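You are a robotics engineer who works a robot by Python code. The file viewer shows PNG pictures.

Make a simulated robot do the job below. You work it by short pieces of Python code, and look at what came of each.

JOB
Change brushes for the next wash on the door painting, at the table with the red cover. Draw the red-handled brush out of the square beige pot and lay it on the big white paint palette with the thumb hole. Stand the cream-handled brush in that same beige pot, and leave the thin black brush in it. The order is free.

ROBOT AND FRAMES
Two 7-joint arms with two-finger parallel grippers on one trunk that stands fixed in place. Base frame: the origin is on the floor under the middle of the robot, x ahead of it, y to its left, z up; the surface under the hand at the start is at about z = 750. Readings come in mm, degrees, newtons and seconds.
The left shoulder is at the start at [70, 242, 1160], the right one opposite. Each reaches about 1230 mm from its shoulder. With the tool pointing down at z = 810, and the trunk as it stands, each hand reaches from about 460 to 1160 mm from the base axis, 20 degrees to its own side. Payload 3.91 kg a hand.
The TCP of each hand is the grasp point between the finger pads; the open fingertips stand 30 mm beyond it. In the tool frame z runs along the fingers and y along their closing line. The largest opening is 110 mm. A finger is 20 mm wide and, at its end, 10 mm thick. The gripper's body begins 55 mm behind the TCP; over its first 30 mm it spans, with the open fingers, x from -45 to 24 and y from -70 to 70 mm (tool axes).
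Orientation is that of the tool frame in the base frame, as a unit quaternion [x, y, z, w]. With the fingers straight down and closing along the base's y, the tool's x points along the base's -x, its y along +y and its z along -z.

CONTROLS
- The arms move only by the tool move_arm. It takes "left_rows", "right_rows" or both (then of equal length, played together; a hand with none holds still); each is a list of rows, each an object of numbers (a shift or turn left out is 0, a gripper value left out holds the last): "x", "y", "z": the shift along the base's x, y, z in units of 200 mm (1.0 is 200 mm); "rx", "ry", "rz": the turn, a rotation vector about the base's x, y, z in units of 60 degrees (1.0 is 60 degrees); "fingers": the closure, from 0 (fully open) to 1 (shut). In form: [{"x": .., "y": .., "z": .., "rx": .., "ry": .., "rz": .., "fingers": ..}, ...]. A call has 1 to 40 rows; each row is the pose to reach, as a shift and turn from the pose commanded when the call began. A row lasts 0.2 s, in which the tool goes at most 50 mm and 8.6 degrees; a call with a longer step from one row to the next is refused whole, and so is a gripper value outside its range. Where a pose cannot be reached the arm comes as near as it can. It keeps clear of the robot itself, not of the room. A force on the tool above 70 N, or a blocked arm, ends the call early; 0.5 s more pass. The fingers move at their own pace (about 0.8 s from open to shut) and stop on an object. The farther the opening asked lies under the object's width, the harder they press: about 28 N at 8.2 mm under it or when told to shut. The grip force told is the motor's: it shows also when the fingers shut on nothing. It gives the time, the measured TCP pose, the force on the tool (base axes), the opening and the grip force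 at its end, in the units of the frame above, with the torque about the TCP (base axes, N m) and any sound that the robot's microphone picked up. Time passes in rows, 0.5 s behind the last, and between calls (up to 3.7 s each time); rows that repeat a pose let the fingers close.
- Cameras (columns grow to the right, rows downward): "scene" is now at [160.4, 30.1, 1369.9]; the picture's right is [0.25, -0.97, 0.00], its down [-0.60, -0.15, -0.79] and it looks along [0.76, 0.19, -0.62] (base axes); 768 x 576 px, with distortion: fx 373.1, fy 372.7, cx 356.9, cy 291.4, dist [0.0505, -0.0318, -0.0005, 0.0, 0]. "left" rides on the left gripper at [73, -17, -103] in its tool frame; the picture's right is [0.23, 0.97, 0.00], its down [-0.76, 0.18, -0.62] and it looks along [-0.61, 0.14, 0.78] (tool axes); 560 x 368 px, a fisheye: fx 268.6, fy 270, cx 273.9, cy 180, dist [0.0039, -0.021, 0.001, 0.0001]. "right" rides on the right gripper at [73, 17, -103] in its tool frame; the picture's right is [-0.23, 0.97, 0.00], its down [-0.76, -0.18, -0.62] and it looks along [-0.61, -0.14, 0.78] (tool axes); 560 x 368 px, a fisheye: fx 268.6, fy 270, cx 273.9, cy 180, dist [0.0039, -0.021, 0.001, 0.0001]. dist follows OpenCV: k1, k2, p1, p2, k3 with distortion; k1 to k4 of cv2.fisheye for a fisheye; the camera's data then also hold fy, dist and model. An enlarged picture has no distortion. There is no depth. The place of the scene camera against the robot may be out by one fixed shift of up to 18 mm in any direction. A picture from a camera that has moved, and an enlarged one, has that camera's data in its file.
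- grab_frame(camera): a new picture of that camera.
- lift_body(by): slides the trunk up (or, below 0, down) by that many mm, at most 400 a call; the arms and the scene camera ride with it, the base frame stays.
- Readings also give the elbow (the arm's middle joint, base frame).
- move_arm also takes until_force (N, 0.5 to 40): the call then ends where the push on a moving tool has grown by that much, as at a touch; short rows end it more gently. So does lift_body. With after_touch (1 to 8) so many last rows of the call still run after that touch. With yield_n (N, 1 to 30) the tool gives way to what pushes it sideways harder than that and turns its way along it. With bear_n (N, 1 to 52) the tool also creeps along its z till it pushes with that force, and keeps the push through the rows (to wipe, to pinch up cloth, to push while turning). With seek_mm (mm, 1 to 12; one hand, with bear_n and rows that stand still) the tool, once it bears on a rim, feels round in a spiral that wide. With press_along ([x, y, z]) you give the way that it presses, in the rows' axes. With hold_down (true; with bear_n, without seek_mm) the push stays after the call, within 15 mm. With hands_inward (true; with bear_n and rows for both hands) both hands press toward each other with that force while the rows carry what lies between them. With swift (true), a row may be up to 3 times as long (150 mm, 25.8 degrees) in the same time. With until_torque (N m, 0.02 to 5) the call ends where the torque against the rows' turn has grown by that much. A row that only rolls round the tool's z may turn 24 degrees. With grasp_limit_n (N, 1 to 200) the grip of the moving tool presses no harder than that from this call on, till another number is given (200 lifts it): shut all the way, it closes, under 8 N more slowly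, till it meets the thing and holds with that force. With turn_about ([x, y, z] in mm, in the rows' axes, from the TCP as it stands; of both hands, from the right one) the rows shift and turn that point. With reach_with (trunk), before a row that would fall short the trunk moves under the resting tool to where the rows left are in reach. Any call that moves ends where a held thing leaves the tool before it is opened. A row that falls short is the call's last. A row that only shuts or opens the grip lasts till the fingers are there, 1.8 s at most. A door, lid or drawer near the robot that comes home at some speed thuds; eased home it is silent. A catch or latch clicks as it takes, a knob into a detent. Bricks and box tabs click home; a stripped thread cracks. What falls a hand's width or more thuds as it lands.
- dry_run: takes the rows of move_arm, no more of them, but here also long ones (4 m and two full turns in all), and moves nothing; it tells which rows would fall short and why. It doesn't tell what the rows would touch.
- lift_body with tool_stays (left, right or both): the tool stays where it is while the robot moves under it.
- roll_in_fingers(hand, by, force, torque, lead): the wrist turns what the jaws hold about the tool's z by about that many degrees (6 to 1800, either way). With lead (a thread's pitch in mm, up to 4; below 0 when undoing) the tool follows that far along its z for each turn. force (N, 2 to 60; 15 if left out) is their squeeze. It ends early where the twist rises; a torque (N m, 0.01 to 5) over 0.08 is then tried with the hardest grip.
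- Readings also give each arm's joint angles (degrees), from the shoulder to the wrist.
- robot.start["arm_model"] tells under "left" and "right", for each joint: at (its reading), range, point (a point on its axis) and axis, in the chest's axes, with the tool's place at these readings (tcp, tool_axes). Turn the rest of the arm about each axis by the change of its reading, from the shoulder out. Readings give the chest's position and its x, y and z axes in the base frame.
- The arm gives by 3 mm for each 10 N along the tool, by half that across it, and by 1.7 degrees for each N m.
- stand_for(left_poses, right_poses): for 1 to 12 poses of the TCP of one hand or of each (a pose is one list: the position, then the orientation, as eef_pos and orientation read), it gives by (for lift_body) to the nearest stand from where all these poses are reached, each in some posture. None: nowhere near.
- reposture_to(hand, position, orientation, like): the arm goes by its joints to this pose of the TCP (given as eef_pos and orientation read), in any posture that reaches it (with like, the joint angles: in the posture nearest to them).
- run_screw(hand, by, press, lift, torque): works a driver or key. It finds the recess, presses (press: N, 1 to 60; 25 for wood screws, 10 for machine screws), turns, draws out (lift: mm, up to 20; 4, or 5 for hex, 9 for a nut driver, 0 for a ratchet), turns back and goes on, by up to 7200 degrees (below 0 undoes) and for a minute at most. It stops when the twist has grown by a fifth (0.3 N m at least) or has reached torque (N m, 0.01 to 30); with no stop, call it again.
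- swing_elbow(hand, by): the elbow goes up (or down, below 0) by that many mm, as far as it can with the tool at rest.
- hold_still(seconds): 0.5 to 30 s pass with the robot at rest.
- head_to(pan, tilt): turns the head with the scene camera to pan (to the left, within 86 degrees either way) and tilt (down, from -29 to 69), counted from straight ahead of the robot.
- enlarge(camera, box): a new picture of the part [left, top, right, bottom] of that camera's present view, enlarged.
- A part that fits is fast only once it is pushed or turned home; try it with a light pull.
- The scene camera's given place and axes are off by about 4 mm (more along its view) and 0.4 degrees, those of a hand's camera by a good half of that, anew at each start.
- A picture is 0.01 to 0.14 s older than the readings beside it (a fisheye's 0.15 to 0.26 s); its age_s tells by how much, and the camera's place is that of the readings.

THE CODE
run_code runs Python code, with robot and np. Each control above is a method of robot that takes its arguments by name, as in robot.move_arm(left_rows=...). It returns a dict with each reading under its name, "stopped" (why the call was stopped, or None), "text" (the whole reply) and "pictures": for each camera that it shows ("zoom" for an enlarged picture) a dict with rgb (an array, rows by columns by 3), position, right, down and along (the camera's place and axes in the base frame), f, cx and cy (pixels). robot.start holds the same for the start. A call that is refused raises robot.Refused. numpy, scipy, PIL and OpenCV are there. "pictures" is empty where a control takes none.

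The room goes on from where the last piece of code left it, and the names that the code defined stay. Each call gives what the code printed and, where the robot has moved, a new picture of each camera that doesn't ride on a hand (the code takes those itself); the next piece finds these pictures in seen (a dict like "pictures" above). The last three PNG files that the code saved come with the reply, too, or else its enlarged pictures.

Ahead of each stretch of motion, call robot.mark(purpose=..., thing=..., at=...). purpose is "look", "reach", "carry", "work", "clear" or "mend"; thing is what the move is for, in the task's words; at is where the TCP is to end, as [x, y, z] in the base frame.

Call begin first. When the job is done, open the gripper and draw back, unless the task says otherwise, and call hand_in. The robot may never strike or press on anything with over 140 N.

Request:
begin()

```text
The code runs in /workdir/runs/start0.
time: 0.0
left_eef_pos: [623.7, 558.8, 1159.9]
left_orientation: [0.0, 1.0, 0.0, 0.0]
left_ft_force: [0.5, 0.8, 0.3]
left_torque: [0.01, 0.02, 0.0]
left_grip_width: 110.0
left_finger_force: 0.0
left_joint angles: [71.9, 77.5, -46.5, 110.3, 95.1, -115.2, 32.4]
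left_elbow: [213.5, 762.4, 1139.5]
right_eef_pos: [639.9, 38.2, 1091.2]
right_orientation: [0.0, 1.0, -0.001, -0.001]
right_ft_force: [0.1, -0.4, -0.2]
right_torque: [-0.05, -0.01, 0.0]
right_grip_width: 110.0
right_finger_force: 0.0
right_joint angles: [85.2, 24.8, -70.1, 113.0, -87.5, 108.0, -92.3]
right_elbow: [575.4, -435.3, 1130.3]
trunk travel left (down, up): [-605.0, 335.0]
chest position: [9.1, 4.9, 1158.8]
chest axes: [[1.0, 0.0004, -0.0086], [-0.0004, 1.0, -0.0036], [0.0086, 0.0036, 1.0]]
head pan, tilt: [14.3, 37.6]
at 0 s; pictures: scene
```

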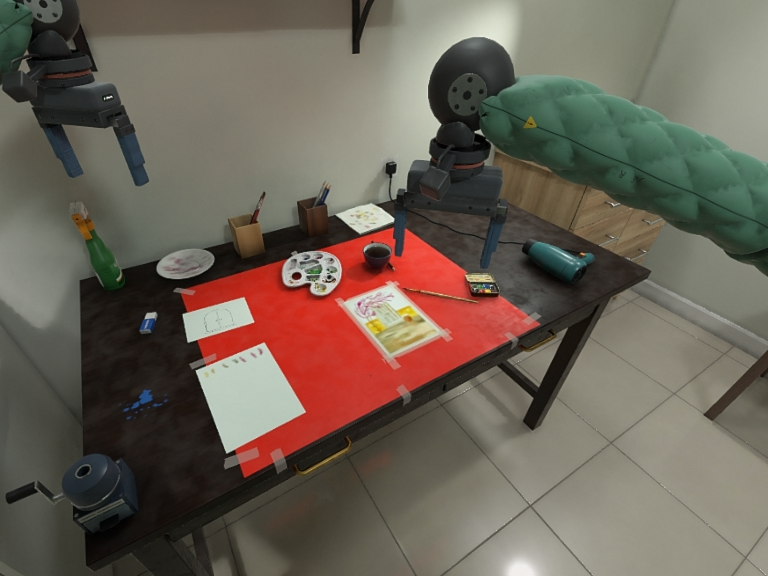

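```python
from PIL import Image
import cv2
print(robot.start.keys())
s=robot.start['pictures']['scene']
print({k:v for k,v in s.items() if k!='rgb'})
def save(p,n): Image.fromarray(np.asarray(p['rgb']).astype(np.uint8)).save(n)
z1=robot.enlarge(camera='scene',box=[210,175,338,271])
z2=robot.enlarge(camera='scene',box=[260,225,388,321])
z3=robot.enlarge(camera='scene',box=[380,245,508,341])
for i,z in enumerate([z1,z2,z3]):
    print({k:v for k,v in z['pictures']['zoom'].items() if k!='rgb'})
    save(z['pictures']['zoom'],f'z{i}.png')
```

```text
dict_keys(['stopped', 'text', 'time', 'left_eef_pos', 'left_orientation', 'left_ft_force', 'left_torque', 'left_grip_width', 'left_finger_force', 'left_joint angles', 'left_elbow', 'right_eef_pos', 'right_orientation', 'right_ft_force', 'right_torque', 'right_grip_width', 'right_finger_force', 'right_joint angles', 'right_elbow', 'trunk travel left (down, up)', 'chest position', 'chest axes', 'head pan, tilt', 'pictures', 'arm_model'])
{'position': array([ 160.4,   30.1, 1369.9]), 'right': array([ 0.2468, -0.9691,  0.0014]), 'down': array([-0.5986, -0.1536, -0.7862]), 'along': array([ 0.7621,  0.1932, -0.618 ]), 'f': 373.1, 'cx': 356.9, 'cy': 291.4, 'fy': 372.7, 'dist': array([ 0.0505, -0.0318, -0.0005,  0.    ,  0.    ]), 'model': 'radial', 'age_s': 0.027}
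{'position': array([ 160.4,   30.1, 1369.9]), 'right': array([ 0.2468, -0.9691,  0.0014]), 'down': array([-0.5986, -0.1536, -0.7862]), 'along': array([ 0.7621,  0.1932, -0.618 ]), 'f': 2245.8, 'cx': 879.7, 'cy': 697.7, 'age_s': 0.027}
{'position': array([ 160.4,   30.1, 1369.9]), 'right': array([ 0.2468, -0.9691,  0.0014]), 'down': array([-0.5986, -0.1536, -0.7862]), 'along': array([ 0.7621,  0.1932, -0.618 ]), 'f': 2239.7, 'cx': 580.4, 'cy': 398.1, 'age_s': 0.027}
{'position': array([ 160.4,   30.1, 1369.9]), 'right': array([ 0.2468, -0.9691,  0.0014]), 'down': array([-0.5986, -0.1536, -0.7862]), 'along': array([ 0.7621,  0.1932, -0.618 ]), 'f': 2239.7, 'cx': -135.5, 'cy': 278.1, 'age_s': 0.027}
at 0 s; pictures: z0.png, z1.png, z2.png
```

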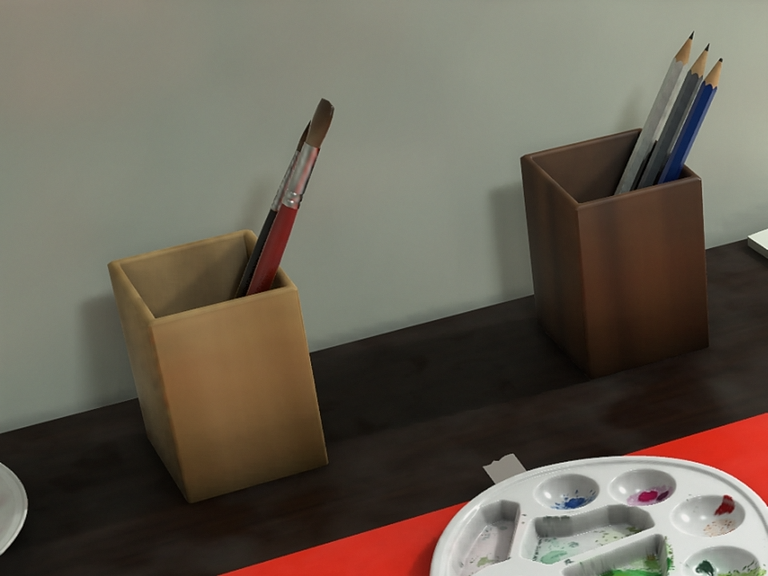

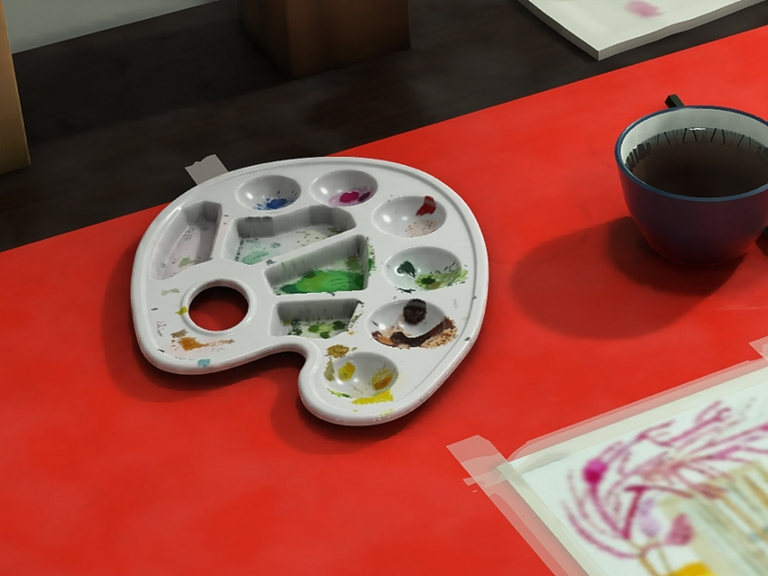

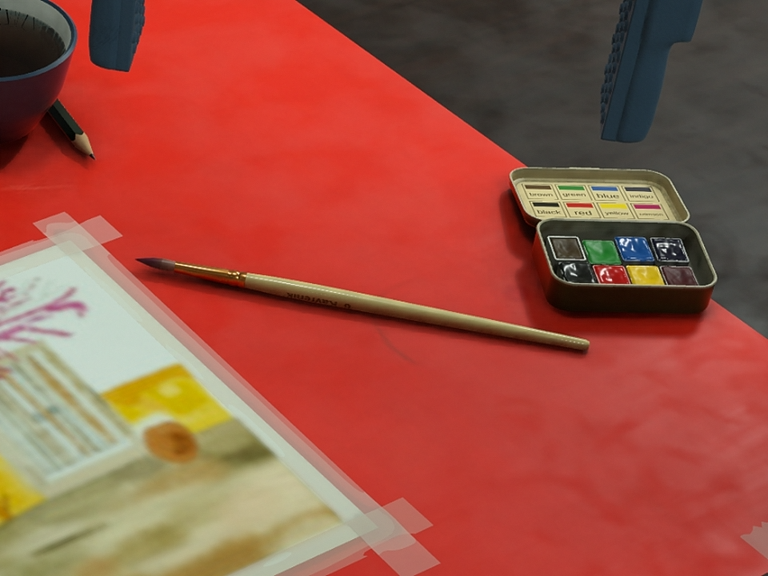

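```python
Z=[z['pictures']['zoom'] for z in (z1,z2,z3)]
L0=robot.grab_frame(camera='left')['pictures']['left']
R0=robot.grab_frame(camera='right')['pictures']['right']
for p in (L0,R0): print({k:v for k,v in p.items() if k!='rgb'})
save(L0,'l.png');save(R0,'r.png')
def ray(p,u,v):
    f=p['f'];fy=p.get('fy',f)
    K=np.array([[f,0,p['cx']],[0,fy,p['cy']],[0,0,1.]])
    if 'dist' in p and p['dist'] is not None:
        pt=np.array([[[u,v]]],float)
        if 'fish' in p['model']:
            x,y=cv2.fisheye.undistortPoints(pt,K,np.array(p['dist'],float))[0,0]
        else:
            x,y=cv2.undistortPoints(pt,K,np.array(p['dist'],float))[0,0]
    else:
        x=(u-p['cx'])/f;y=(v-p['cy'])/fy
    d=x*np.array(p['right'])+y*np.array(p['down'])+np.array(p['along'])
    return np.array(p['position'],float),d/np.linalg.norm(d)
def onz(p,u,v,z):
    o,d=ray(p,u,v);return o+d*(z-o[2])/d[2]
def proj(p,X):
    X=np.atleast_2d(np.array(X,float))-p['position']
    c=np.stack([X@p['right'],X@p['down'],X@p['along']],1)
    f=p['f'];fy=p.get('fy',f)
    K=np.array([[f,0,p['cx']],[0,fy,p['cy']],[0,0,1.]])
    if 'dist' in p and p['dist'] is not None:
        if 'fish' in p['model']:
            return cv2.fisheye.projectPoints(c[None],np.zeros(3),np.zeros(3),K,np.array(p['dist'],float))[0][0]
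        return cv2.projectPoints(c,np.zeros(3),np.zeros(3),K,np.array(p['dist'],float))[0][:,0]
    return np.stack([f*c[:,0]/c[:,2]+p['cx'],fy*c[:,1]/c[:,2]+p['cy']],1)
def tri(obs):
    A=np.zeros((3,3));b=np.zeros(3);rs=[ray(*o) for o in obs]
    for o,d in rs:
        M=np.eye(3)-np.outer(d,d);A+=M;b+=M@o
    X=np.linalg.solve(A,b)
    return X,[round(float(np.linalg.norm(np.cross(X-o,d))),1) for o,d in rs]
np.set_printoptions(precision=3,suppress=True)
print('pot base',[onz(Z[0],*q,750) for q in [(189,503),(328,462),(148,437)]])
print('cream',[onz(Z[2],*q,754) for q in [(136,260),(175,266),(247,281),(589,346)]])
print('pal',[onz(Z[1],*q,765) for q in [(132,280),(330,157),(489,270),(360,425),(218,306),(310,275)]])
print(robot.start['arm_model'])
```

```text
{'position': array([ 551.6,  541.8, 1261.9]), 'right': array([-2.273e-01,  9.739e-01,  2.000e-04]), 'down': array([0.7618, 0.1776, 0.623 ]), 'along': array([ 0.6066,  0.1417, -0.7822]), 'f': 268.6, 'cx': 273.9, 'cy': 180.0, 'fy': 270.0, 'dist': array([ 0.0039, -0.021 ,  0.001 ,  0.0001]), 'model': 'fisheye', 'age_s': 0.221}
{'position': array([ 567.5,   55.5, 1195.5]), 'right': array([ 0.2288,  0.9735, -0.0022]), 'down': array([ 0.7621, -0.1777,  0.6226]), 'along': array([ 0.6056, -0.1442, -0.7826]), 'f': 268.6, 'cx': 273.9, 'cy': 180.0, 'fy': 270.0, 'dist': array([ 0.0039, -0.021 ,  0.001 ,  0.0001]), 'model': 'fisheye', 'age_s': 0.234}
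pot base [array([991.887, 598.511, 750.   ]), array([1044.609,  547.681,  750.   ]), array([1043.676,  649.506,  750.   ])]
cream [array([963.019, 107.622, 754.   ]), array([963.   ,  90.007, 754.   ]), array([960.136,  57.469, 754.   ]), array([951.459, -89.878, 754.   ])]
pal [array([940.879, 444.66 , 765.   ]), array([1066.232,  390.735,  765.   ]), array([990.307, 285.04 , 765.   ]), array([864.619, 306.459, 765.   ]), array([931.403, 397.981, 765.   ]), array([965.455, 365.336, 765.   ])]
{'left': {'at': [71.87, 77.47, -46.49, 110.3, 95.13, -115.24, 32.44], 'range': [[-66.0, 170.0], [-23.0, 147.0], [-147.0, 147.0], [2.0, 144.0], [-164.0, 164.0], [-115.0, 115.0], [-172.0, 172.0]], 'point': [[60.0, 151.6, 1.8], [60.0, 238.3, 2.1], [93.5, 396.7, -8.0], [204.6, 760.4, -15.1], [344.0, 714.4, 57.9], [600.9, 548.8, 205.6], [601.8, 549.2, 150.6]], 'axis': [[0.0, -1.0, -0.0036], [0.303, -0.0035, 0.953], [-0.2067, -0.9764, 0.0622], [0.4207, -0.1461, -0.8954], [-0.7567, 0.4878, -0.4352], [-0.5359, -0.8441, -0.0143], [-0.0158, -0.0069, 0.9999]], 'slides': [False, False, False, False, False, False, False], 'tcp': [603.9, 550.2, 15.7], 'tool_axes': [[-0.9999, -0.0003, -0.0158], [-0.0005, 1.0, 0.0069], [0.0158, 0.0069, -0.9999]]}, 'right': {'at': [85.18, 24.8, -70.08, 112.98, -87.47, 108.02, -92.27], 'range': [[-66.0, 170.0], [-23.0, 147.0], [-147.0, 147.0], [2.0, 144.0], [-164.0, 164.0], [-115.0, 115.0], [-172.0, 172.0]], 'point': [[60.0, -160.1, 0.7], [60.0, -246.7, 0.4], [206.9, -314.7, -11.0], [565.1, -441.8, -25.9], [607.3, -292.3, 26.7], [618.3, 29.7, 133.9], [619.2, 30.0, 78.9]], 'axis': [[0.0, -1.0, -0.0036], [-0.0754, 0.0036, -0.9971], [0.9052, -0.4192, -0.07], [-0.0716, -0.3128, 0.9471], [0.0323, 0.9483, 0.3156], [-0.9991, 0.0394, -0.0159], [0.0162, 0.006, -0.9999]], 'slides':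 [False, False, False, False, False, False, False], 'tcp': [621.3, 30.8, -56.1], 'tool_axes': [[-0.9999, -0.0003, -0.0162], [-0.0004, 1.0, 0.006], [0.0162, 0.006, -0.9999]]}}
at 0 s; pictures: l.png, r.png
```

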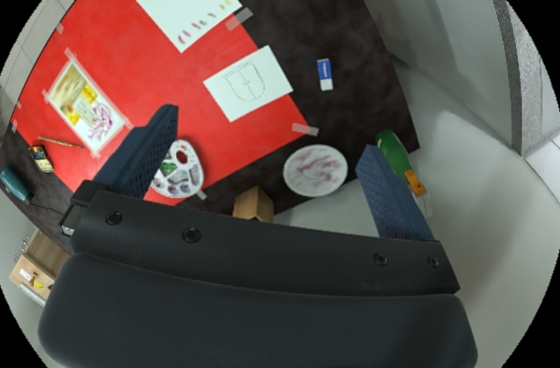

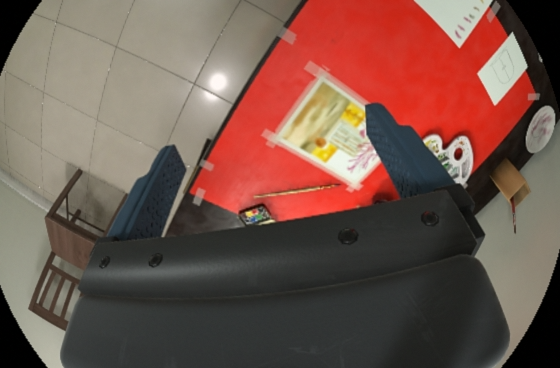

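```python
def enl(cam,box,n=None):
    p=robot.enlarge(camera=cam,box=[int(b) for b in box])['pictures']['zoom']
    if n: save(p,n)
    return p
Ra=enl('right',[465,150,555,240],'a.png')
Rb=enl('right',[240,155,350,230],'b.png')
La=enl('left',[200,120,360,225],'c.png')
for p in (Ra,Rb,La): print({k:v for k,v in p.items() if k!='rgb'},p['rgb'].shape)
```

```text
{'position': array([ 567.5,   55.5, 1195.5]), 'right': array([ 0.229,  0.974, -0.002]), 'down': array([ 0.762, -0.178,  0.623]), 'along': array([ 0.606, -0.144, -0.783]), 'f': 541.3, 'cx': -469.6, 'cy': 223.5, 'age_s': 0.234} (560, 560, 3)
{'position': array([ 567.5,   55.5, 1195.5]), 'right': array([ 0.229,  0.974, -0.002]), 'down': array([ 0.762, -0.178,  0.623]), 'along': array([ 0.606, -0.144, -0.783]), 'f': 1325.6, 'cx': 169.6, 'cy': 215.3, 'age_s': 0.234} (560, 560, 3)
{'position': array([ 551.6,  541.8, 1261.9]), 'right': array([-0.227,  0.974,  0.   ]), 'down': array([0.762, 0.178, 0.623]), 'along': array([ 0.607,  0.142, -0.782]), 'f': 896.7, 'cx': 257.1, 'cy': 306.8, 'age_s': 0.221} (560, 560, 3)
at 0 s; pictures: a.png, b.png, c.png
```

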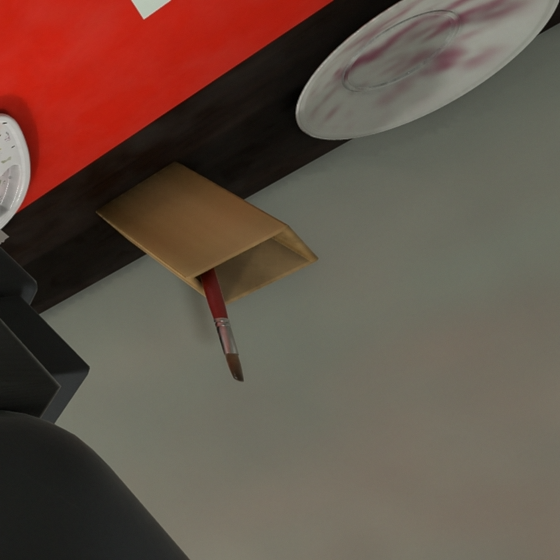

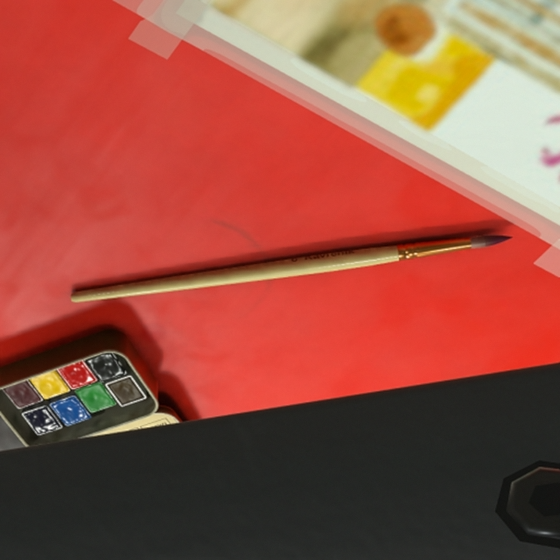

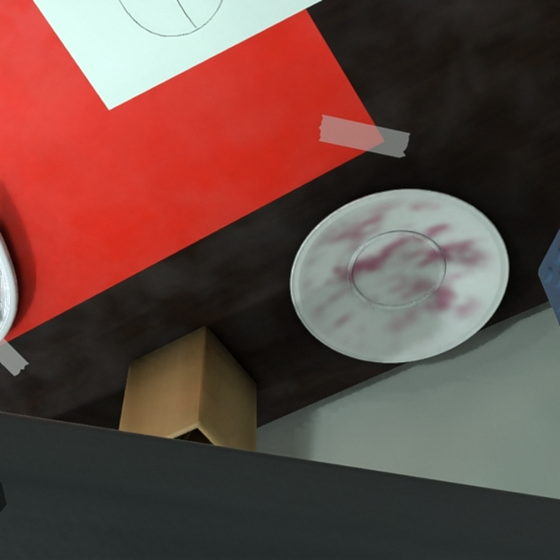

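```python
print('Ab',tri([(Z[0],189,503),(Ra,174,161),(La,205,325)]),tri([(Ra,174,161),(La,205,325)]))
print('Bb',tri([(Z[0],328,462),(Ra,96,212),(La,131,362)]),tri([(Ra,96,212),(La,131,362)]))
print('Db',tri([(Z[0],148,437),(La,257,384)]))
print('At',tri([(Z[0],152,321),(Ra,287,226),(La,198,425)]),tri([(Ra,287,226),(La,198,425)]))
print('Bt',tri([(Z[0],298,287),(Ra,187,279)]))
print('Dt',tri([(Z[0],108,263),(Ra,318,259)]))
print('red tip',tri([(Z[0],327,100),(Ra,240,380)]))
print('red ferrule bottom',tri([(Z[0],290,206),(Ra,221,318)]))
print('red ferrule top',tri([(Z[0],311,147),(Ra,231,353)]))
print('cream tip',tri([(Z[2],136,260),(Rb,512,237)]))
print('cream fer',tri([(Z[2],247,281),(Rb,398,254)]))
print('cream end',tri([(Z[2],589,346),(Rb,71,297)]))
print([onz(Rb,*q,754) for q in [(512,237),(398,254),(71,297)]])
Zp=enl('scene',[238,185,281,228],'a.png')
Zq=enl('right',[495,185,535,240],'b.png')
Zr=enl('scene',[200,0,520,240],'c.png')
```

```text
Ab (array([982.775, 598.354, 747.823]), [7.7, 2.3, 6.1]) (array([983.348, 601.792, 741.587]), [1.7, 1.7])
Bb (array([1035.056,  549.183,  747.058]), [8.9, 1.4, 7.5]) (array([1034.991,  552.591,  741.348]), [2.7, 2.7])
Db (array([1033.932,  649.755,  748.994]), [7.5, 7.5])
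At (array([984.947, 598.775, 848.102]), [8.6, 3.4, 5.6]) (array([984.689, 602.209, 842.977]), [0.7, 0.7])
Bt (array([1015.187,  529.596,  863.663]), [3.6, 3.6])
Dt (array([1021.376,  633.49 ,  858.714]), [4.5, 4.5])
red tip (array([1053.185,  520.605,  939.977]), [5.1, 5.1])
red ferrule bottom (array([1033.385,  537.186,  894.693]), [4.5, 4.5])
red ferrule top (array([1046.181,  528.631,  919.554]), [4.5, 4.5])
cream tip (array([933.044, 108.279, 777.607]), [3.6, 3.6])
cream fer (array([938.986,  61.23 , 770.042]), [4.5, 4.5])
cream end (array([948.91 , -85.158, 752.705]), [5.2, 5.2])
[array([954.281, 115.098, 754.   ]), array([952.698,  66.09 , 754.   ]), array([944.613, -79.527, 754.   ])]
at 0 s; pictures: a.png, b.png, c.png
```

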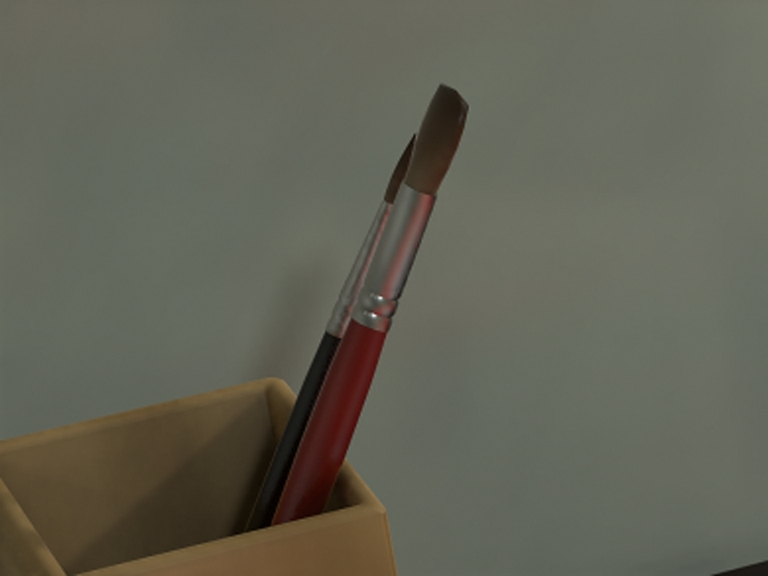

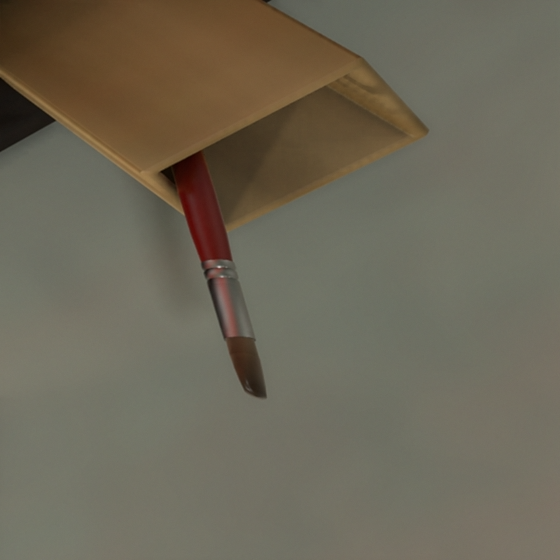

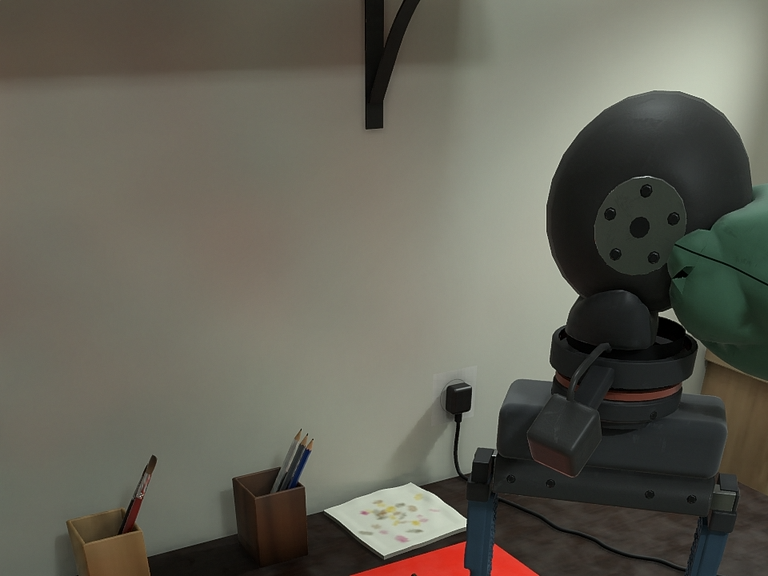

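```python
import time
t0=time.time()
T={'scene':[],'left':[],'right':[]}
for x in range(140,560,140):
    for y in range(190,490,100):
        T['scene'].append(enl('scene',[x,y,x+160,y+120]))
for x in range(30,340,90):
    for y in range(0,200,90):
        T['left'].append(enl('left',[x,y,x+105,y+105]))
for x in range(185,470,90):
    for y in range(0,200,90):
        T['right'].append(enl('right',[x,y,x+105,y+105]))
print(time.time()-t0)
X0,X1,Y0,Y1,res=450,1250,-250,800,0.7
def ortho(tiles,z,X0=X0,X1=X1,Y0=Y0,Y1=Y1,res=res):
    xs=np.arange(X1,X0,-res);ys=np.arange(Y1,Y0,-res)
    YY,XX=np.meshgrid(ys,xs)
    P=np.stack([XX,YY,np.full_like(XX,z)],-1)
    out=np.zeros(XX.shape+(3,),np.uint8);best=np.zeros(XX.shape)
    for p in tiles:
        Q=P-p['position'];d=Q@p['along']
        u=p['f']*(Q@p['right'])/d+p['cx'];v=p['f']*(Q@p['down'])/d+p['cy']
        h,w=p['rgb'].shape[:2]
        m=np.minimum(np.minimum(u,w-1-u),np.minimum(v,h-1-v));m[d<=0]=-1
        im=cv2.remap(np.asarray(p['rgb']).astype(np.uint8),u.astype(np.float32),v.astype(np.float32),cv2.INTER_LINEAR)
        k=m>best;out[k]=im[k];best[k]=m[k]
    return out
O={c:ortho(T[c],745) for c in T}
for c,n in zip(O,'abc'): Image.fromarray(O[c]).save(n+'.png')
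```

```text
28.4854896068573
at 0 s; pictures: a.png, b.png, c.png
```

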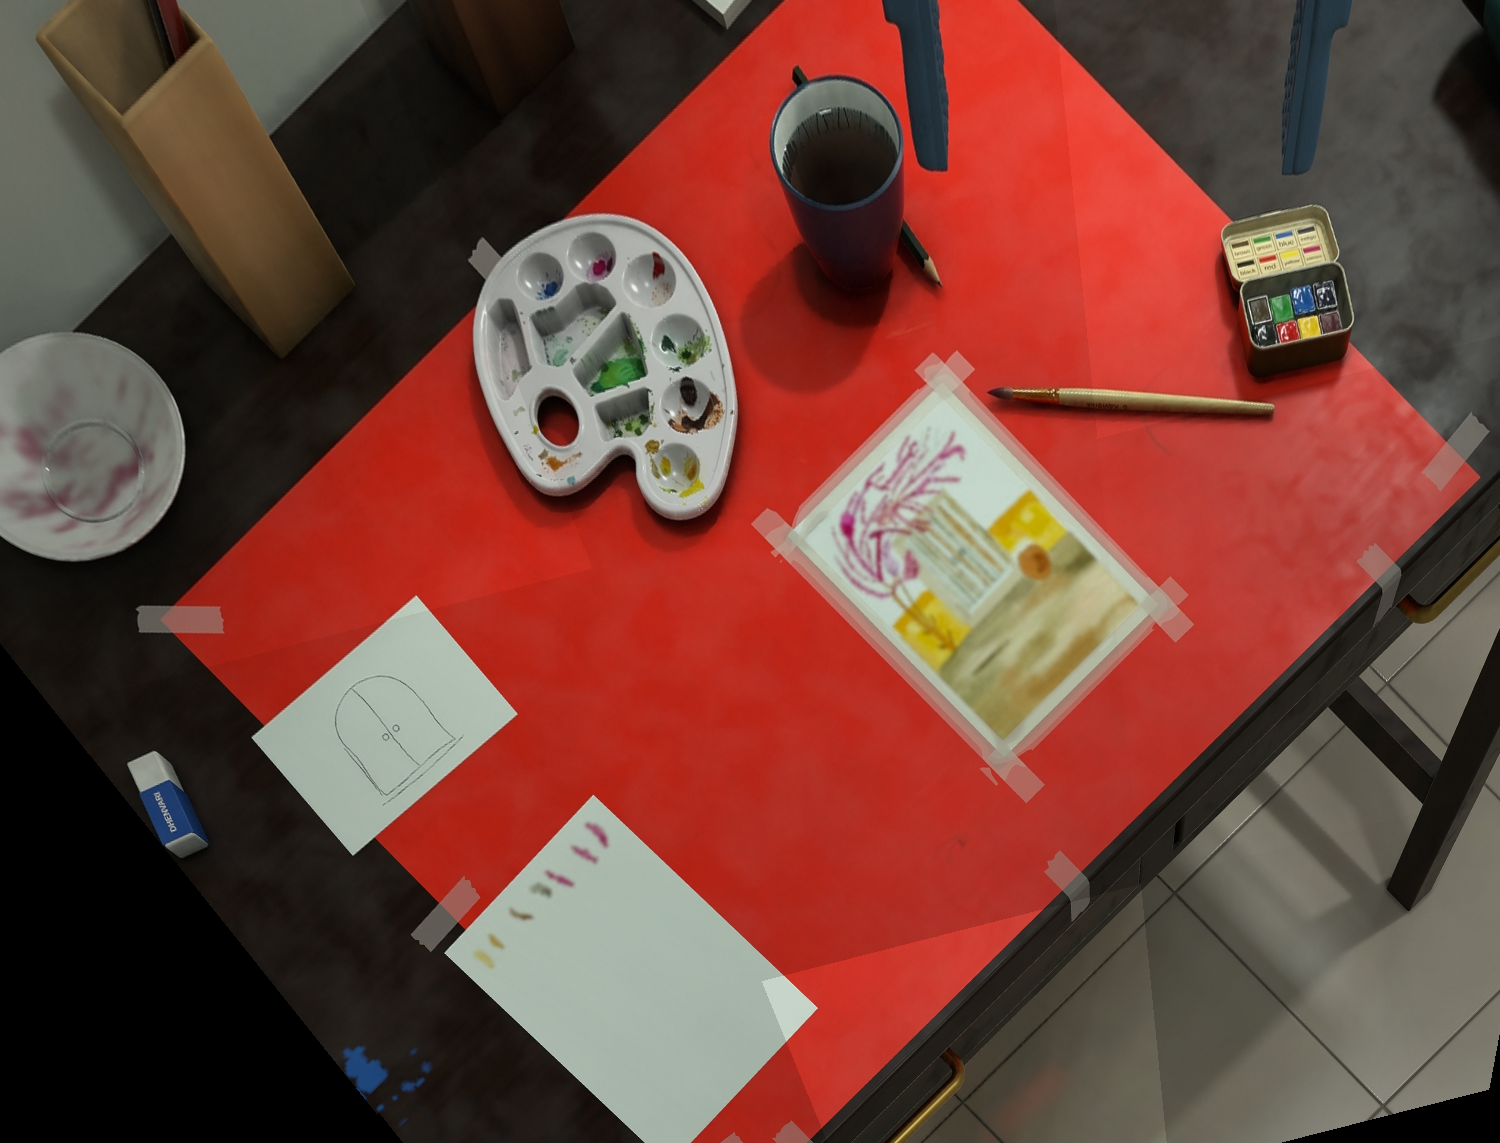

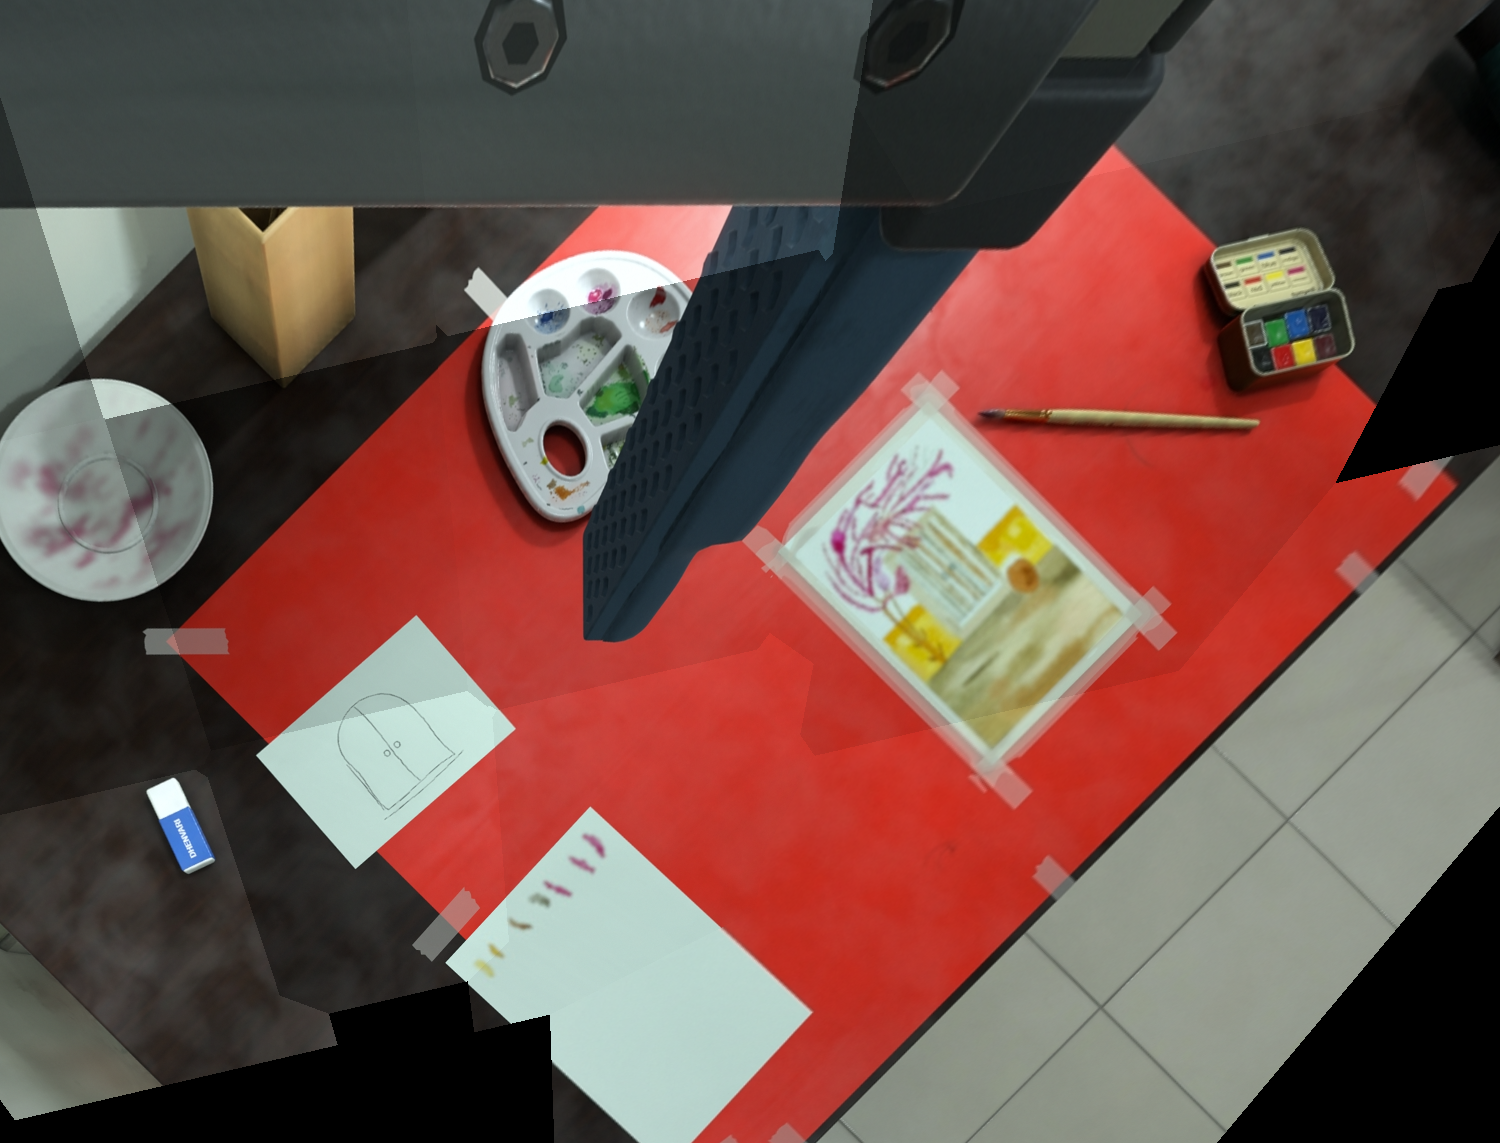

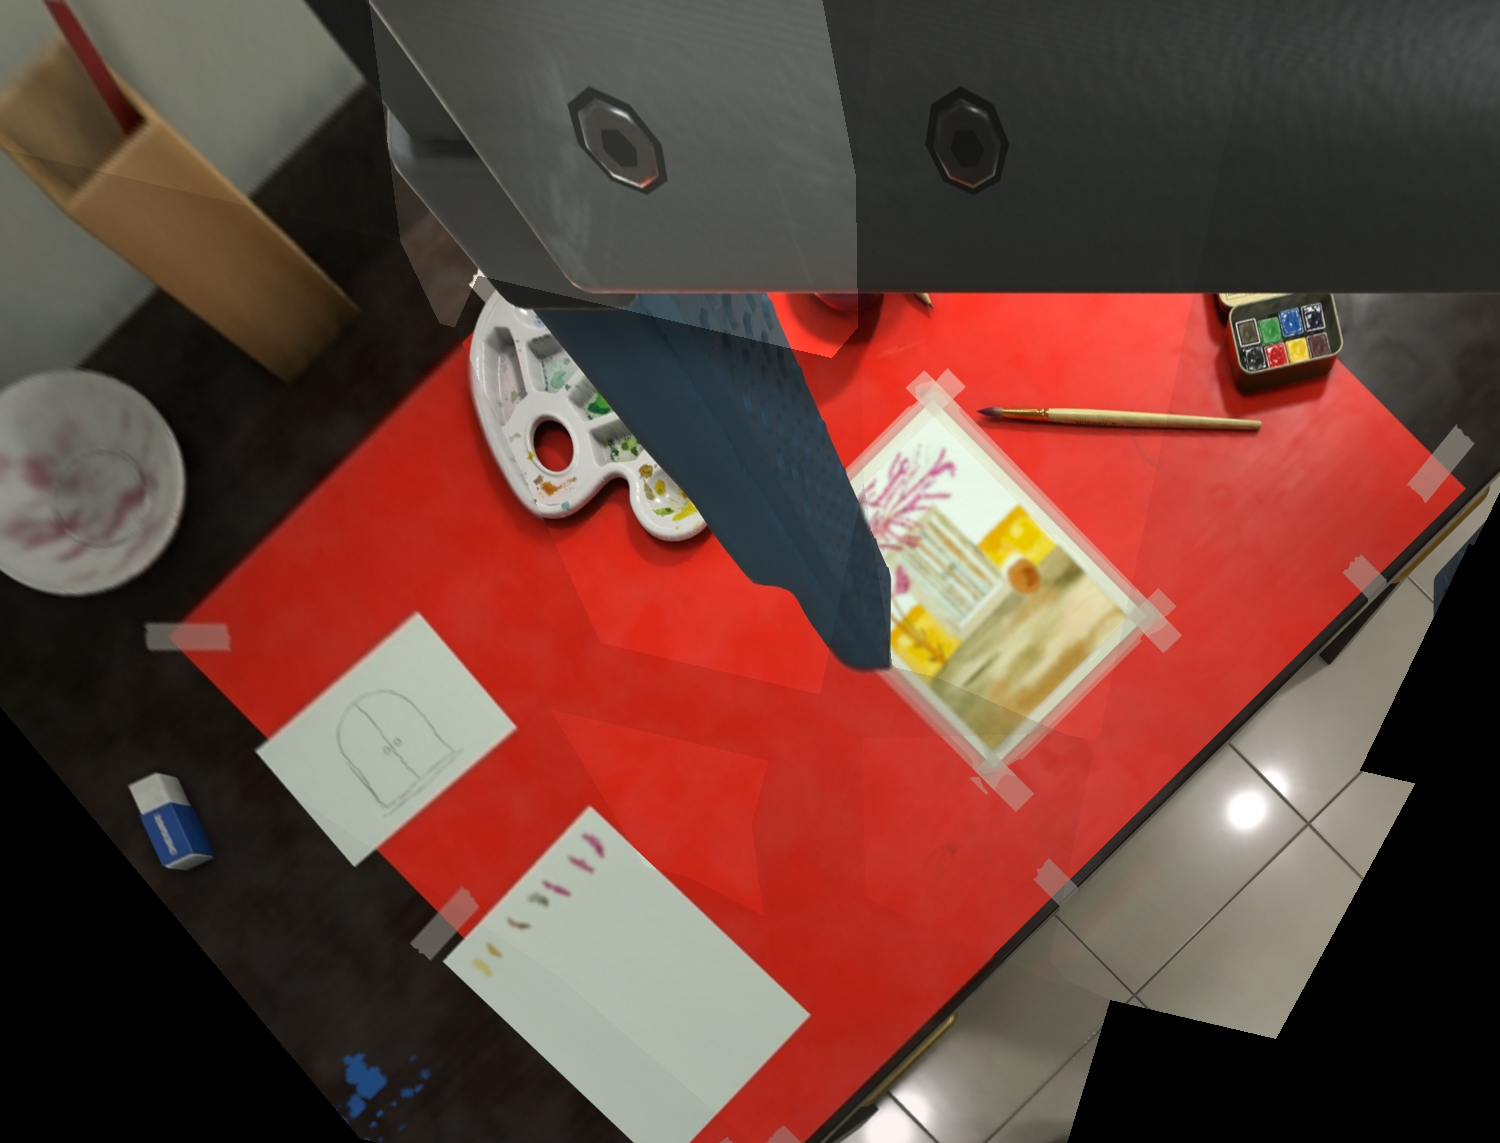

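```python
from scipy.optimize import least_squares
from scipy.spatial.transform import Rotation as Rot, Slerp
F=[ # scene, left, right (ortho px)
((416,595),(416,615),(417,611)),((518,714),(516,729),(517,728)),((353,855),(356,869),(355,867)),((251,738),(256,755),(255,750)),
((594,795),(590,807),(590,806)),((818,1008),(813,1012),(811,1015)),((444,953),(445,963),(443,962)),
((1034,562),(1023,575),(1024,576)),((1026,802),(1015,809),(1016,811)),((1194,625),(1177,633),(1182,635)),
((160,620),(166,641),(169,637)),((1480,477),(1457,485),(1466,489)),((956,351),(943,371),(948,369)),((1031,490),(1017,505),(1021,504))]
def o2w(q,z=745): return np.array([X1-q[1]*res,Y1-q[0]*res,z])
C={'scene':s['position'],'left':L0['position'],'right':R0['position']}
names=['scene','left','right']
D=np.array([[ (o2w(q)-C[c])/np.linalg.norm(o2w(q)-C[c]) for q,c in zip(f,names)] for f in F])
def resid(x):
    r=[];z=x[18]
    P=[]
    for i,c in enumerate(names):
        t=x[6*i:6*i+3];w=x[6*i+3:6*i+6]
        r+=list(t/(10 if i==0 else 1.8))+list(w/(0.3 if i==0 else 0.18))
        d=Rot.from_rotvec(np.radians(w)).apply(D[:,i]);o=C[c]+t
        P.append(o+d*((z-o[2])/d[:,2])[:,None])
    P=np.array(P);r+=list(((P-P.mean(0))[:,:,:2]/0.6).ravel())
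    return np.array(r)
sol=least_squares(resid,np.r_[np.zeros(18),745])
print(sol.x[:18].reshape(3,6),sol.x[18],np.sqrt(np.mean(sol.fun[18:]**2))*.6)
cov=np.linalg.inv(sol.jac.T@sol.jac);print(np.sqrt(np.diag(cov)))
cal={c:sol.x[6*i:6*i+6] for i,c in enumerate(names)}
def fix(p,c):
    q=dict(p);R=Rot.from_rotvec(np.radians(cal[c][3:]))
    q['position']=p['position']+cal[c][:3]
    for k in('right','down','along'): q[k]=R.apply(p[k])
    return q
Z0,Z1,Z2=[fix(p,'scene') for p in Z];Ra_,Rb_=fix(Ra,'right'),fix(Rb,'right');La_=fix(La,'left');Zp_=fix(Zp,'scene');Zq_=fix(Zq,'right')
print('Ab',tri([(Z0,189,503),(Ra_,174,161),(La_,205,325)]))
print('Bb',tri([(Z0,328,462),(Ra_,96,212),(La_,131,362)]))
print('Db',tri([(Z0,148,437),(La_,257,384)]))
print('At',tri([(Z0,152,321),(Ra_,287,226),(La_,198,425)]))
print('Bt',tri([(Z0,298,287),(Ra_,187,279)]))
print('Dt',tri([(Z0,108,263),(Ra_,318,259)]))
print('red tip',tri([(Zp_,455,90),(Zq_,257,397)]))
print('red ferrule bottom',tri([(Zp_,370,325),(Zq_,217,262)]))
print('red ferrule top',tri([(Zp_,420,190),(Zq_,240,338)]))
def otri(obs):
    A=np.zeros((3,3));b=np.zeros(3);rs=[]
    for c,q in obs:
        d=o2w(q)-C[c];d/=np.linalg.norm(d);d=Rot.from_rotvec(np.radians(cal[c][3:])).apply(d);o=C[c]+cal[c][:3];rs.append((o,d))
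        M=np.eye(3)-np.outer(d,d);A+=M;b+=M@o
    X=np.linalg.solve(A,b);return X,[round(float(np.linalg.norm(np.cross(X-o,d))),1) for o,d in rs]
def oz(c,q,z):
    d=o2w(q)-C[c];d=Rot.from_rotvec(np.radians(cal[c][3:])).apply(d);o=C[c]+cal[c][:3];return o+d*(z-o[2])/d[2]
print('cream tip',otri([('scene',(988,392)),('left',(977,414)),('right',(977,412))]))
print('cream fer',otri([('scene',(1060,396)),('left',(1053,415)),('right',(1049,414))]))
print('cream end',otri([('scene',(1274,410)),('left',(1259,424)),('right',(1261,425))]))
print('pal blue spot',otri([('scene',(571,480)),('left',(581,509)),('right',(565,505))]))
print('pal orange',otri([('scene',(553,463)),('left',(563,493)),('right',(546,488))]))
print('pal hole',otri([('scene',(558,420)),('left',(565,451)),('right',(552,445))]))
print('wall',[oz('scene',q,sol.x[18]) for q in [(272,135),(408,0),(70,330)]],[oz('left',q,sol.x[18]) for q in [(195,250),(60,383)]])
```

```text
[[ 6.859  9.582 -6.226 -0.218  0.317  0.211]
 [-0.433 -0.068  1.148 -0.042 -0.065 -0.292]
 [ 0.21  -0.242 -0.946  0.178  0.001  0.2  ]] 748.3558254004738 0.315557847723863
[2.701 2.4   2.088 0.088 0.111 0.129 1.449 1.773 1.451 0.084 0.115 0.115
 1.449 1.745 1.444 0.081 0.114 0.114 2.924]
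Ab (array([978.262, 598.563, 748.059]), [0.2, 0.4, 0.6])
Bb (array([1029.352,  549.291,  748.073]), [1.0, 1.2, 1.9])
Db (array([1030.063,  650.076,  746.47 ]), [0.6, 0.6])
At (array([980.074, 598.734, 848.06 ]), [0.9, 0.8, 0.4])
Bt (array([1027.089,  546.512,  849.48 ]), [0.5, 0.5])
Dt (array([1028.241,  647.939,  847.582]), [0.1, 0.1])
red tip (array([1065.242,  535.917,  928.009]), [0.3, 0.3])
red ferrule bottom (array([1045.631,  553.73 ,  881.665]), [0.3, 0.3])
red ferrule top (array([1055.753,  542.466,  909.068]), [0.2, 0.2])
cream tip (array([955.019, 117.043, 751.729]), [0.9, 0.5, 0.5])
cream fer (array([951.167,  67.54 , 754.235]), [0.6, 0.3, 0.5])
cream end (array([946.644, -78.318, 751.152]), [0.4, 0.4, 0.4])
pal blue spot (array([884.466, 394.899, 759.901]), [0.3, 0.1, 0.3])
pal orange (array([895.395, 407.109, 760.265]), [0.6, 0.3, 0.6])
pal hole (array([926.037, 404.859, 758.241]), [0.6, 0.7, 0.6])
wall [array([1129.721,  604.589,  748.356]), array([1221.708,  512.206,  748.356]), array([996.733, 741.883, 748.356])] [array([1074.036,  659.992,  748.356]), array([981.58 , 754.581, 748.356])]
at 0 s; pictures: none, as the robot has not moved
```

```python
ZT=748.4
PC=np.array([1029,598.5,0.]);n=np.array([0.714,0.700,0]);u=np.array([0.700,-0.714,0]);ez=np.array([0,0,1.])
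def pot(X): X=np.array(X)-PC;return np.array([X@u,X@n,X[2]])
a=np.array([1045.6,553.7,881.7]);b=np.array([1065.2,535.9,928.0])
N=np.cross(a-Zq_['position'],b-Zq_['position'])
for q in [(334,335),(415,133),(258,527),(370,325),(297,518)]:
    o,d=ray(Zp_,*q);X=o+d*((a-o)@N)/(d@N);print(q,X,pot(X))
G1=enl('scene',[0,20,200,200],'a.png')
G2=enl('left',[130,85,230,185],'b.png')
G3=enl('left',[330,125,430,225],'c.png')
for q in [(600,213),(475,340),(560,495),(680,520),(738,410),(700,280),(625,452)]: print(q,oz('scene',q,760))
print('cup',[oz('scene',q,z) for z in (800,815) for q in [(837,142),(772,142),(903,142)]],oz('scene',(857,292),ZT))
```

```text
(334, 335) [1062.7    572.85   868.473] [ 41.904   6.107 868.473]
(415, 133) [1075.117  552.412  911.97 ] [ 65.189   0.666 911.97 ]
(258, 527) [1049.844  592.45   825.851] [ 18.911  10.648 825.851]
(370, 325) [1045.109  553.428  881.65 ] [ 43.458 -20.049 881.65 ]
(297, 518) [1030.273  570.321  841.317] [ 21.011 -18.817 841.317]
(600, 213) [1061.872  375.229  760.   ]
(475, 340) [976.778 458.677 760.   ]
(560, 495) [874.157 401.871 760.   ]
(680, 520) [858.152 321.562 760.   ]
(738, 410) [931.744 282.826 760.   ]
(700, 280) [1017.988  308.364  760.   ]
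(625, 452) [903.146 358.412 760.   ]
cup [array([1048.   ,  205.153,  800.   ]), array([1047.609,  245.737,  800.   ]), array([1048.396,  163.922,  800.   ]), array([1024.562,  200.749,  815.   ]), array([1024.182,  240.253,  815.   ]), array([1024.948,  160.615,  815.   ])] [1027.17   206.442  748.4  ]
at 0 s; pictures: a.png, b.png, c.png
```

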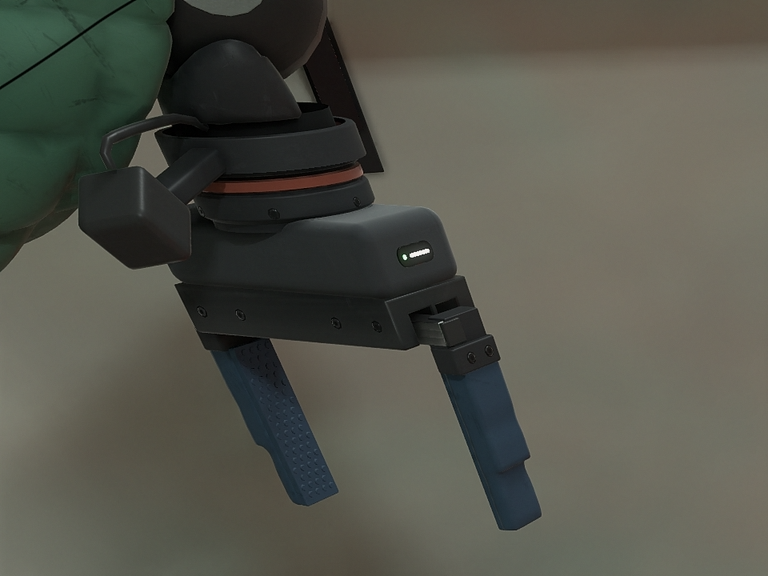

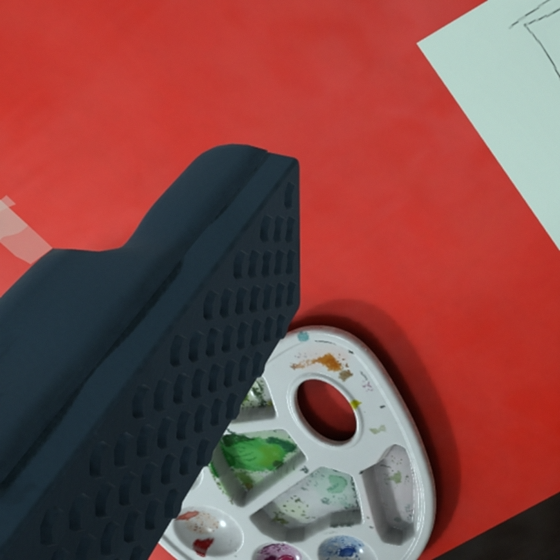

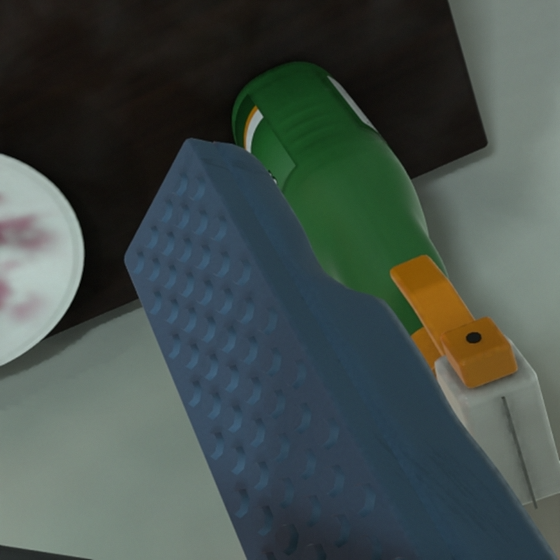

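```python
st=robot.start
Pl=np.array(st['left_eef_pos']);Rl=Rot.from_quat(st['left_orientation'])
tips=np.array([[10,-55,30],[-10,-55,30],[10,55,30],[-10,55,30.]])
W=Pl+Rl.apply(tips)
print('G2',proj(G2,W[:2]),proj(fix(G2,'left'),W[:2]),'obs (299,157),(300,312)')
print('G3',proj(G3,W[2:]),proj(fix(G3,'left'),W[2:]),'obs (188,137),(124,259)')
print('G1',proj(fix(G1,'scene'),W),G2['f'],G3['f'],G1['f'])
AM=st['arm_model']['left']
def fk(q,chestp=None,chestA=None):
    chestp=np.array(st['chest position']) if chestp is None else chestp
    A=np.array(st['chest axes']).T if chestA is None else chestA
    R=np.eye(3);t=np.zeros(3);pts=[]
    for i in range(7):
        p=np.array(AM['point'][i]);ax=np.array(AM['axis'][i]);pts.append(R@p+t)
        Ri=Rot.from_rotvec(ax/np.linalg.norm(ax)*np.radians(q[i]-AM['at'][i])).as_matrix()
        t=t+R@(p-Ri@p);R=R@Ri
    return chestp+A@(R@np.array(AM['tcp'])+t),A@R@np.array(AM['tool_axes']).T,[chestp+A@p for p in pts]
print(fk(st['left_joint angles']))
def frame(b,zdir,theta):
    # b: bristle direction; zdir: rough approach; theta: tilt of fingers toward the handle end
    b=b/np.linalg.norm(b);z=zdir-(zdir@b)*b;z/=np.linalg.norm(z)
    y=np.cross(z,-b);t=np.radians(theta);z2=np.cos(t)*z-np.sin(t)*b
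    return Rot.from_matrix(np.stack([np.cross(y,z2),y,z2],1))
br=np.sin(np.radians(29))*u+np.cos(np.radians(29))*ez
Rg=frame(br,n,10);Pg=a-5*br-Rg.apply([0,0,23.5])
print(Pg,Rg.as_matrix())
bp=np.array([np.cos(np.radians(22)),np.sin(np.radians(22)),0])
Rp=frame(bp,-ez,10);Pp=np.array([962,360,767])+40*bp-Rp.apply([0,0,23.5])
bc=np.array([0.04,1,0]);Rc=frame(bc,-ez,0);Pc=np.array([951,60,780.])
def ik(P,R,q0):
    lo,hi=np.array(AM['range']).T
    def f(q):
        p,M,_=fk(q);return np.r_[p-P,200*Rot.from_matrix(M@R.as_matrix().T).as_rotvec(),0.02*(q-q0)]
    r=least_squares(f,np.clip(q0,lo+.1,hi-.1),bounds=(lo,hi));return r.x,np.linalg.norm(r.fun[:6])
q=np.array(st['left_joint angles']);prev=(Pl,Rl)
for nm,(P,R) in [('g',(Pg,Rg)),('up',(Pg+[20,-20,120],Rg)),('pal',(Pp,Rp)),('cream',(Pc,Rc)),('up',(Pg+[20,-20,120],frame(br,n,0))),('in',(Pg,frame(br,n,0)))]:
    sl=Slerp([0,1],Rot.concatenate([prev[1],R]));em=0
    for t in np.linspace(0,1,15):
        q,e=ik(prev[0]*(1-t)+P*t,sl(t),q);em=max(em,e)
    prev=(P,R);print(nm,q.round(),round(em,1),'elbow',fk(q)[2][3].round(),'wrist',fk(q)[2][5].round())
print(robot.stand_for(left_poses=[list(map(float,np.r_[P,R.as_quat()])) for P,R in [(Pg,Rg),(Pp,Rp),(Pc,Rc)]])['text'])
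```

```text
G2 [[301.153 143.005]
 [301.421 299.305]] [[308.849 143.718]
 [309.397 298.642]] obs (299,157),(300,312)
G3 [[193.929 127.14 ]
 [126.102 254.792]] [[195.104 122.541]
 [128.24  249.851]] obs (188,137),(124,259)
G1 [[492.613 530.01 ]
 [520.939 514.112]
 [303.801 506.819]
 [335.828 492.052]] 1216.9 1224.9 1196.3
(array([ 612.921,  555.666, 1167.581]), array([[-1.   , -0.001,  0.008],
       [-0.001,  1.   ,  0.004],
       [-0.008,  0.004, -1.   ]]), [array([  69.055,  156.53 , 1159.538]), array([  69.023,  243.232, 1159.526]), array([ 102.299,  401.627, 1148.611]), array([ 213.019,  765.402, 1139.358]), array([ 353.062,  719.774, 1211.365]), array([ 611.327,  554.905, 1357.51 ]), array([ 611.82 ,  555.12 , 1302.502])])
[1028.762  537.816  880.896] [[-0.458 -0.612  0.644]
 [ 0.219  0.625  0.75 ]
 [-0.861  0.485 -0.152]]
g [ 63.  43. -71.  72. -11. -75.  65.] 0.0 elbow [448. 585. 978.] wrist [906. 395. 910.]
up [ 69.  42. -69.  74.  -7. -78.  57.] 0.0 elbow [ 470.  581. 1023.] wrist [ 926.  375. 1030.]
pal [  65.   24.  -47.   44.   57. -102.   32.] 0.0 elbow [536. 442. 969.] wrist [1033.  389.  977.]
cream [  55.    9.  -42.   64.   40. -104.  121.] 0.0 elbow [526. 307. 875.] wrist [951.  60. 970.]
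up [ 78.  45. -87.  75.  -9. -75.  69.] 0.0 elbow [ 468.  601. 1075.] wrist [ 913.  385. 1001.]
in [ 71.  45. -90.  72. -14. -74.  78.] 0.0 elbow [ 456.  599. 1027.] wrist [893. 405. 881.]
by: -200.0
at 0 s; pictures: scene
```

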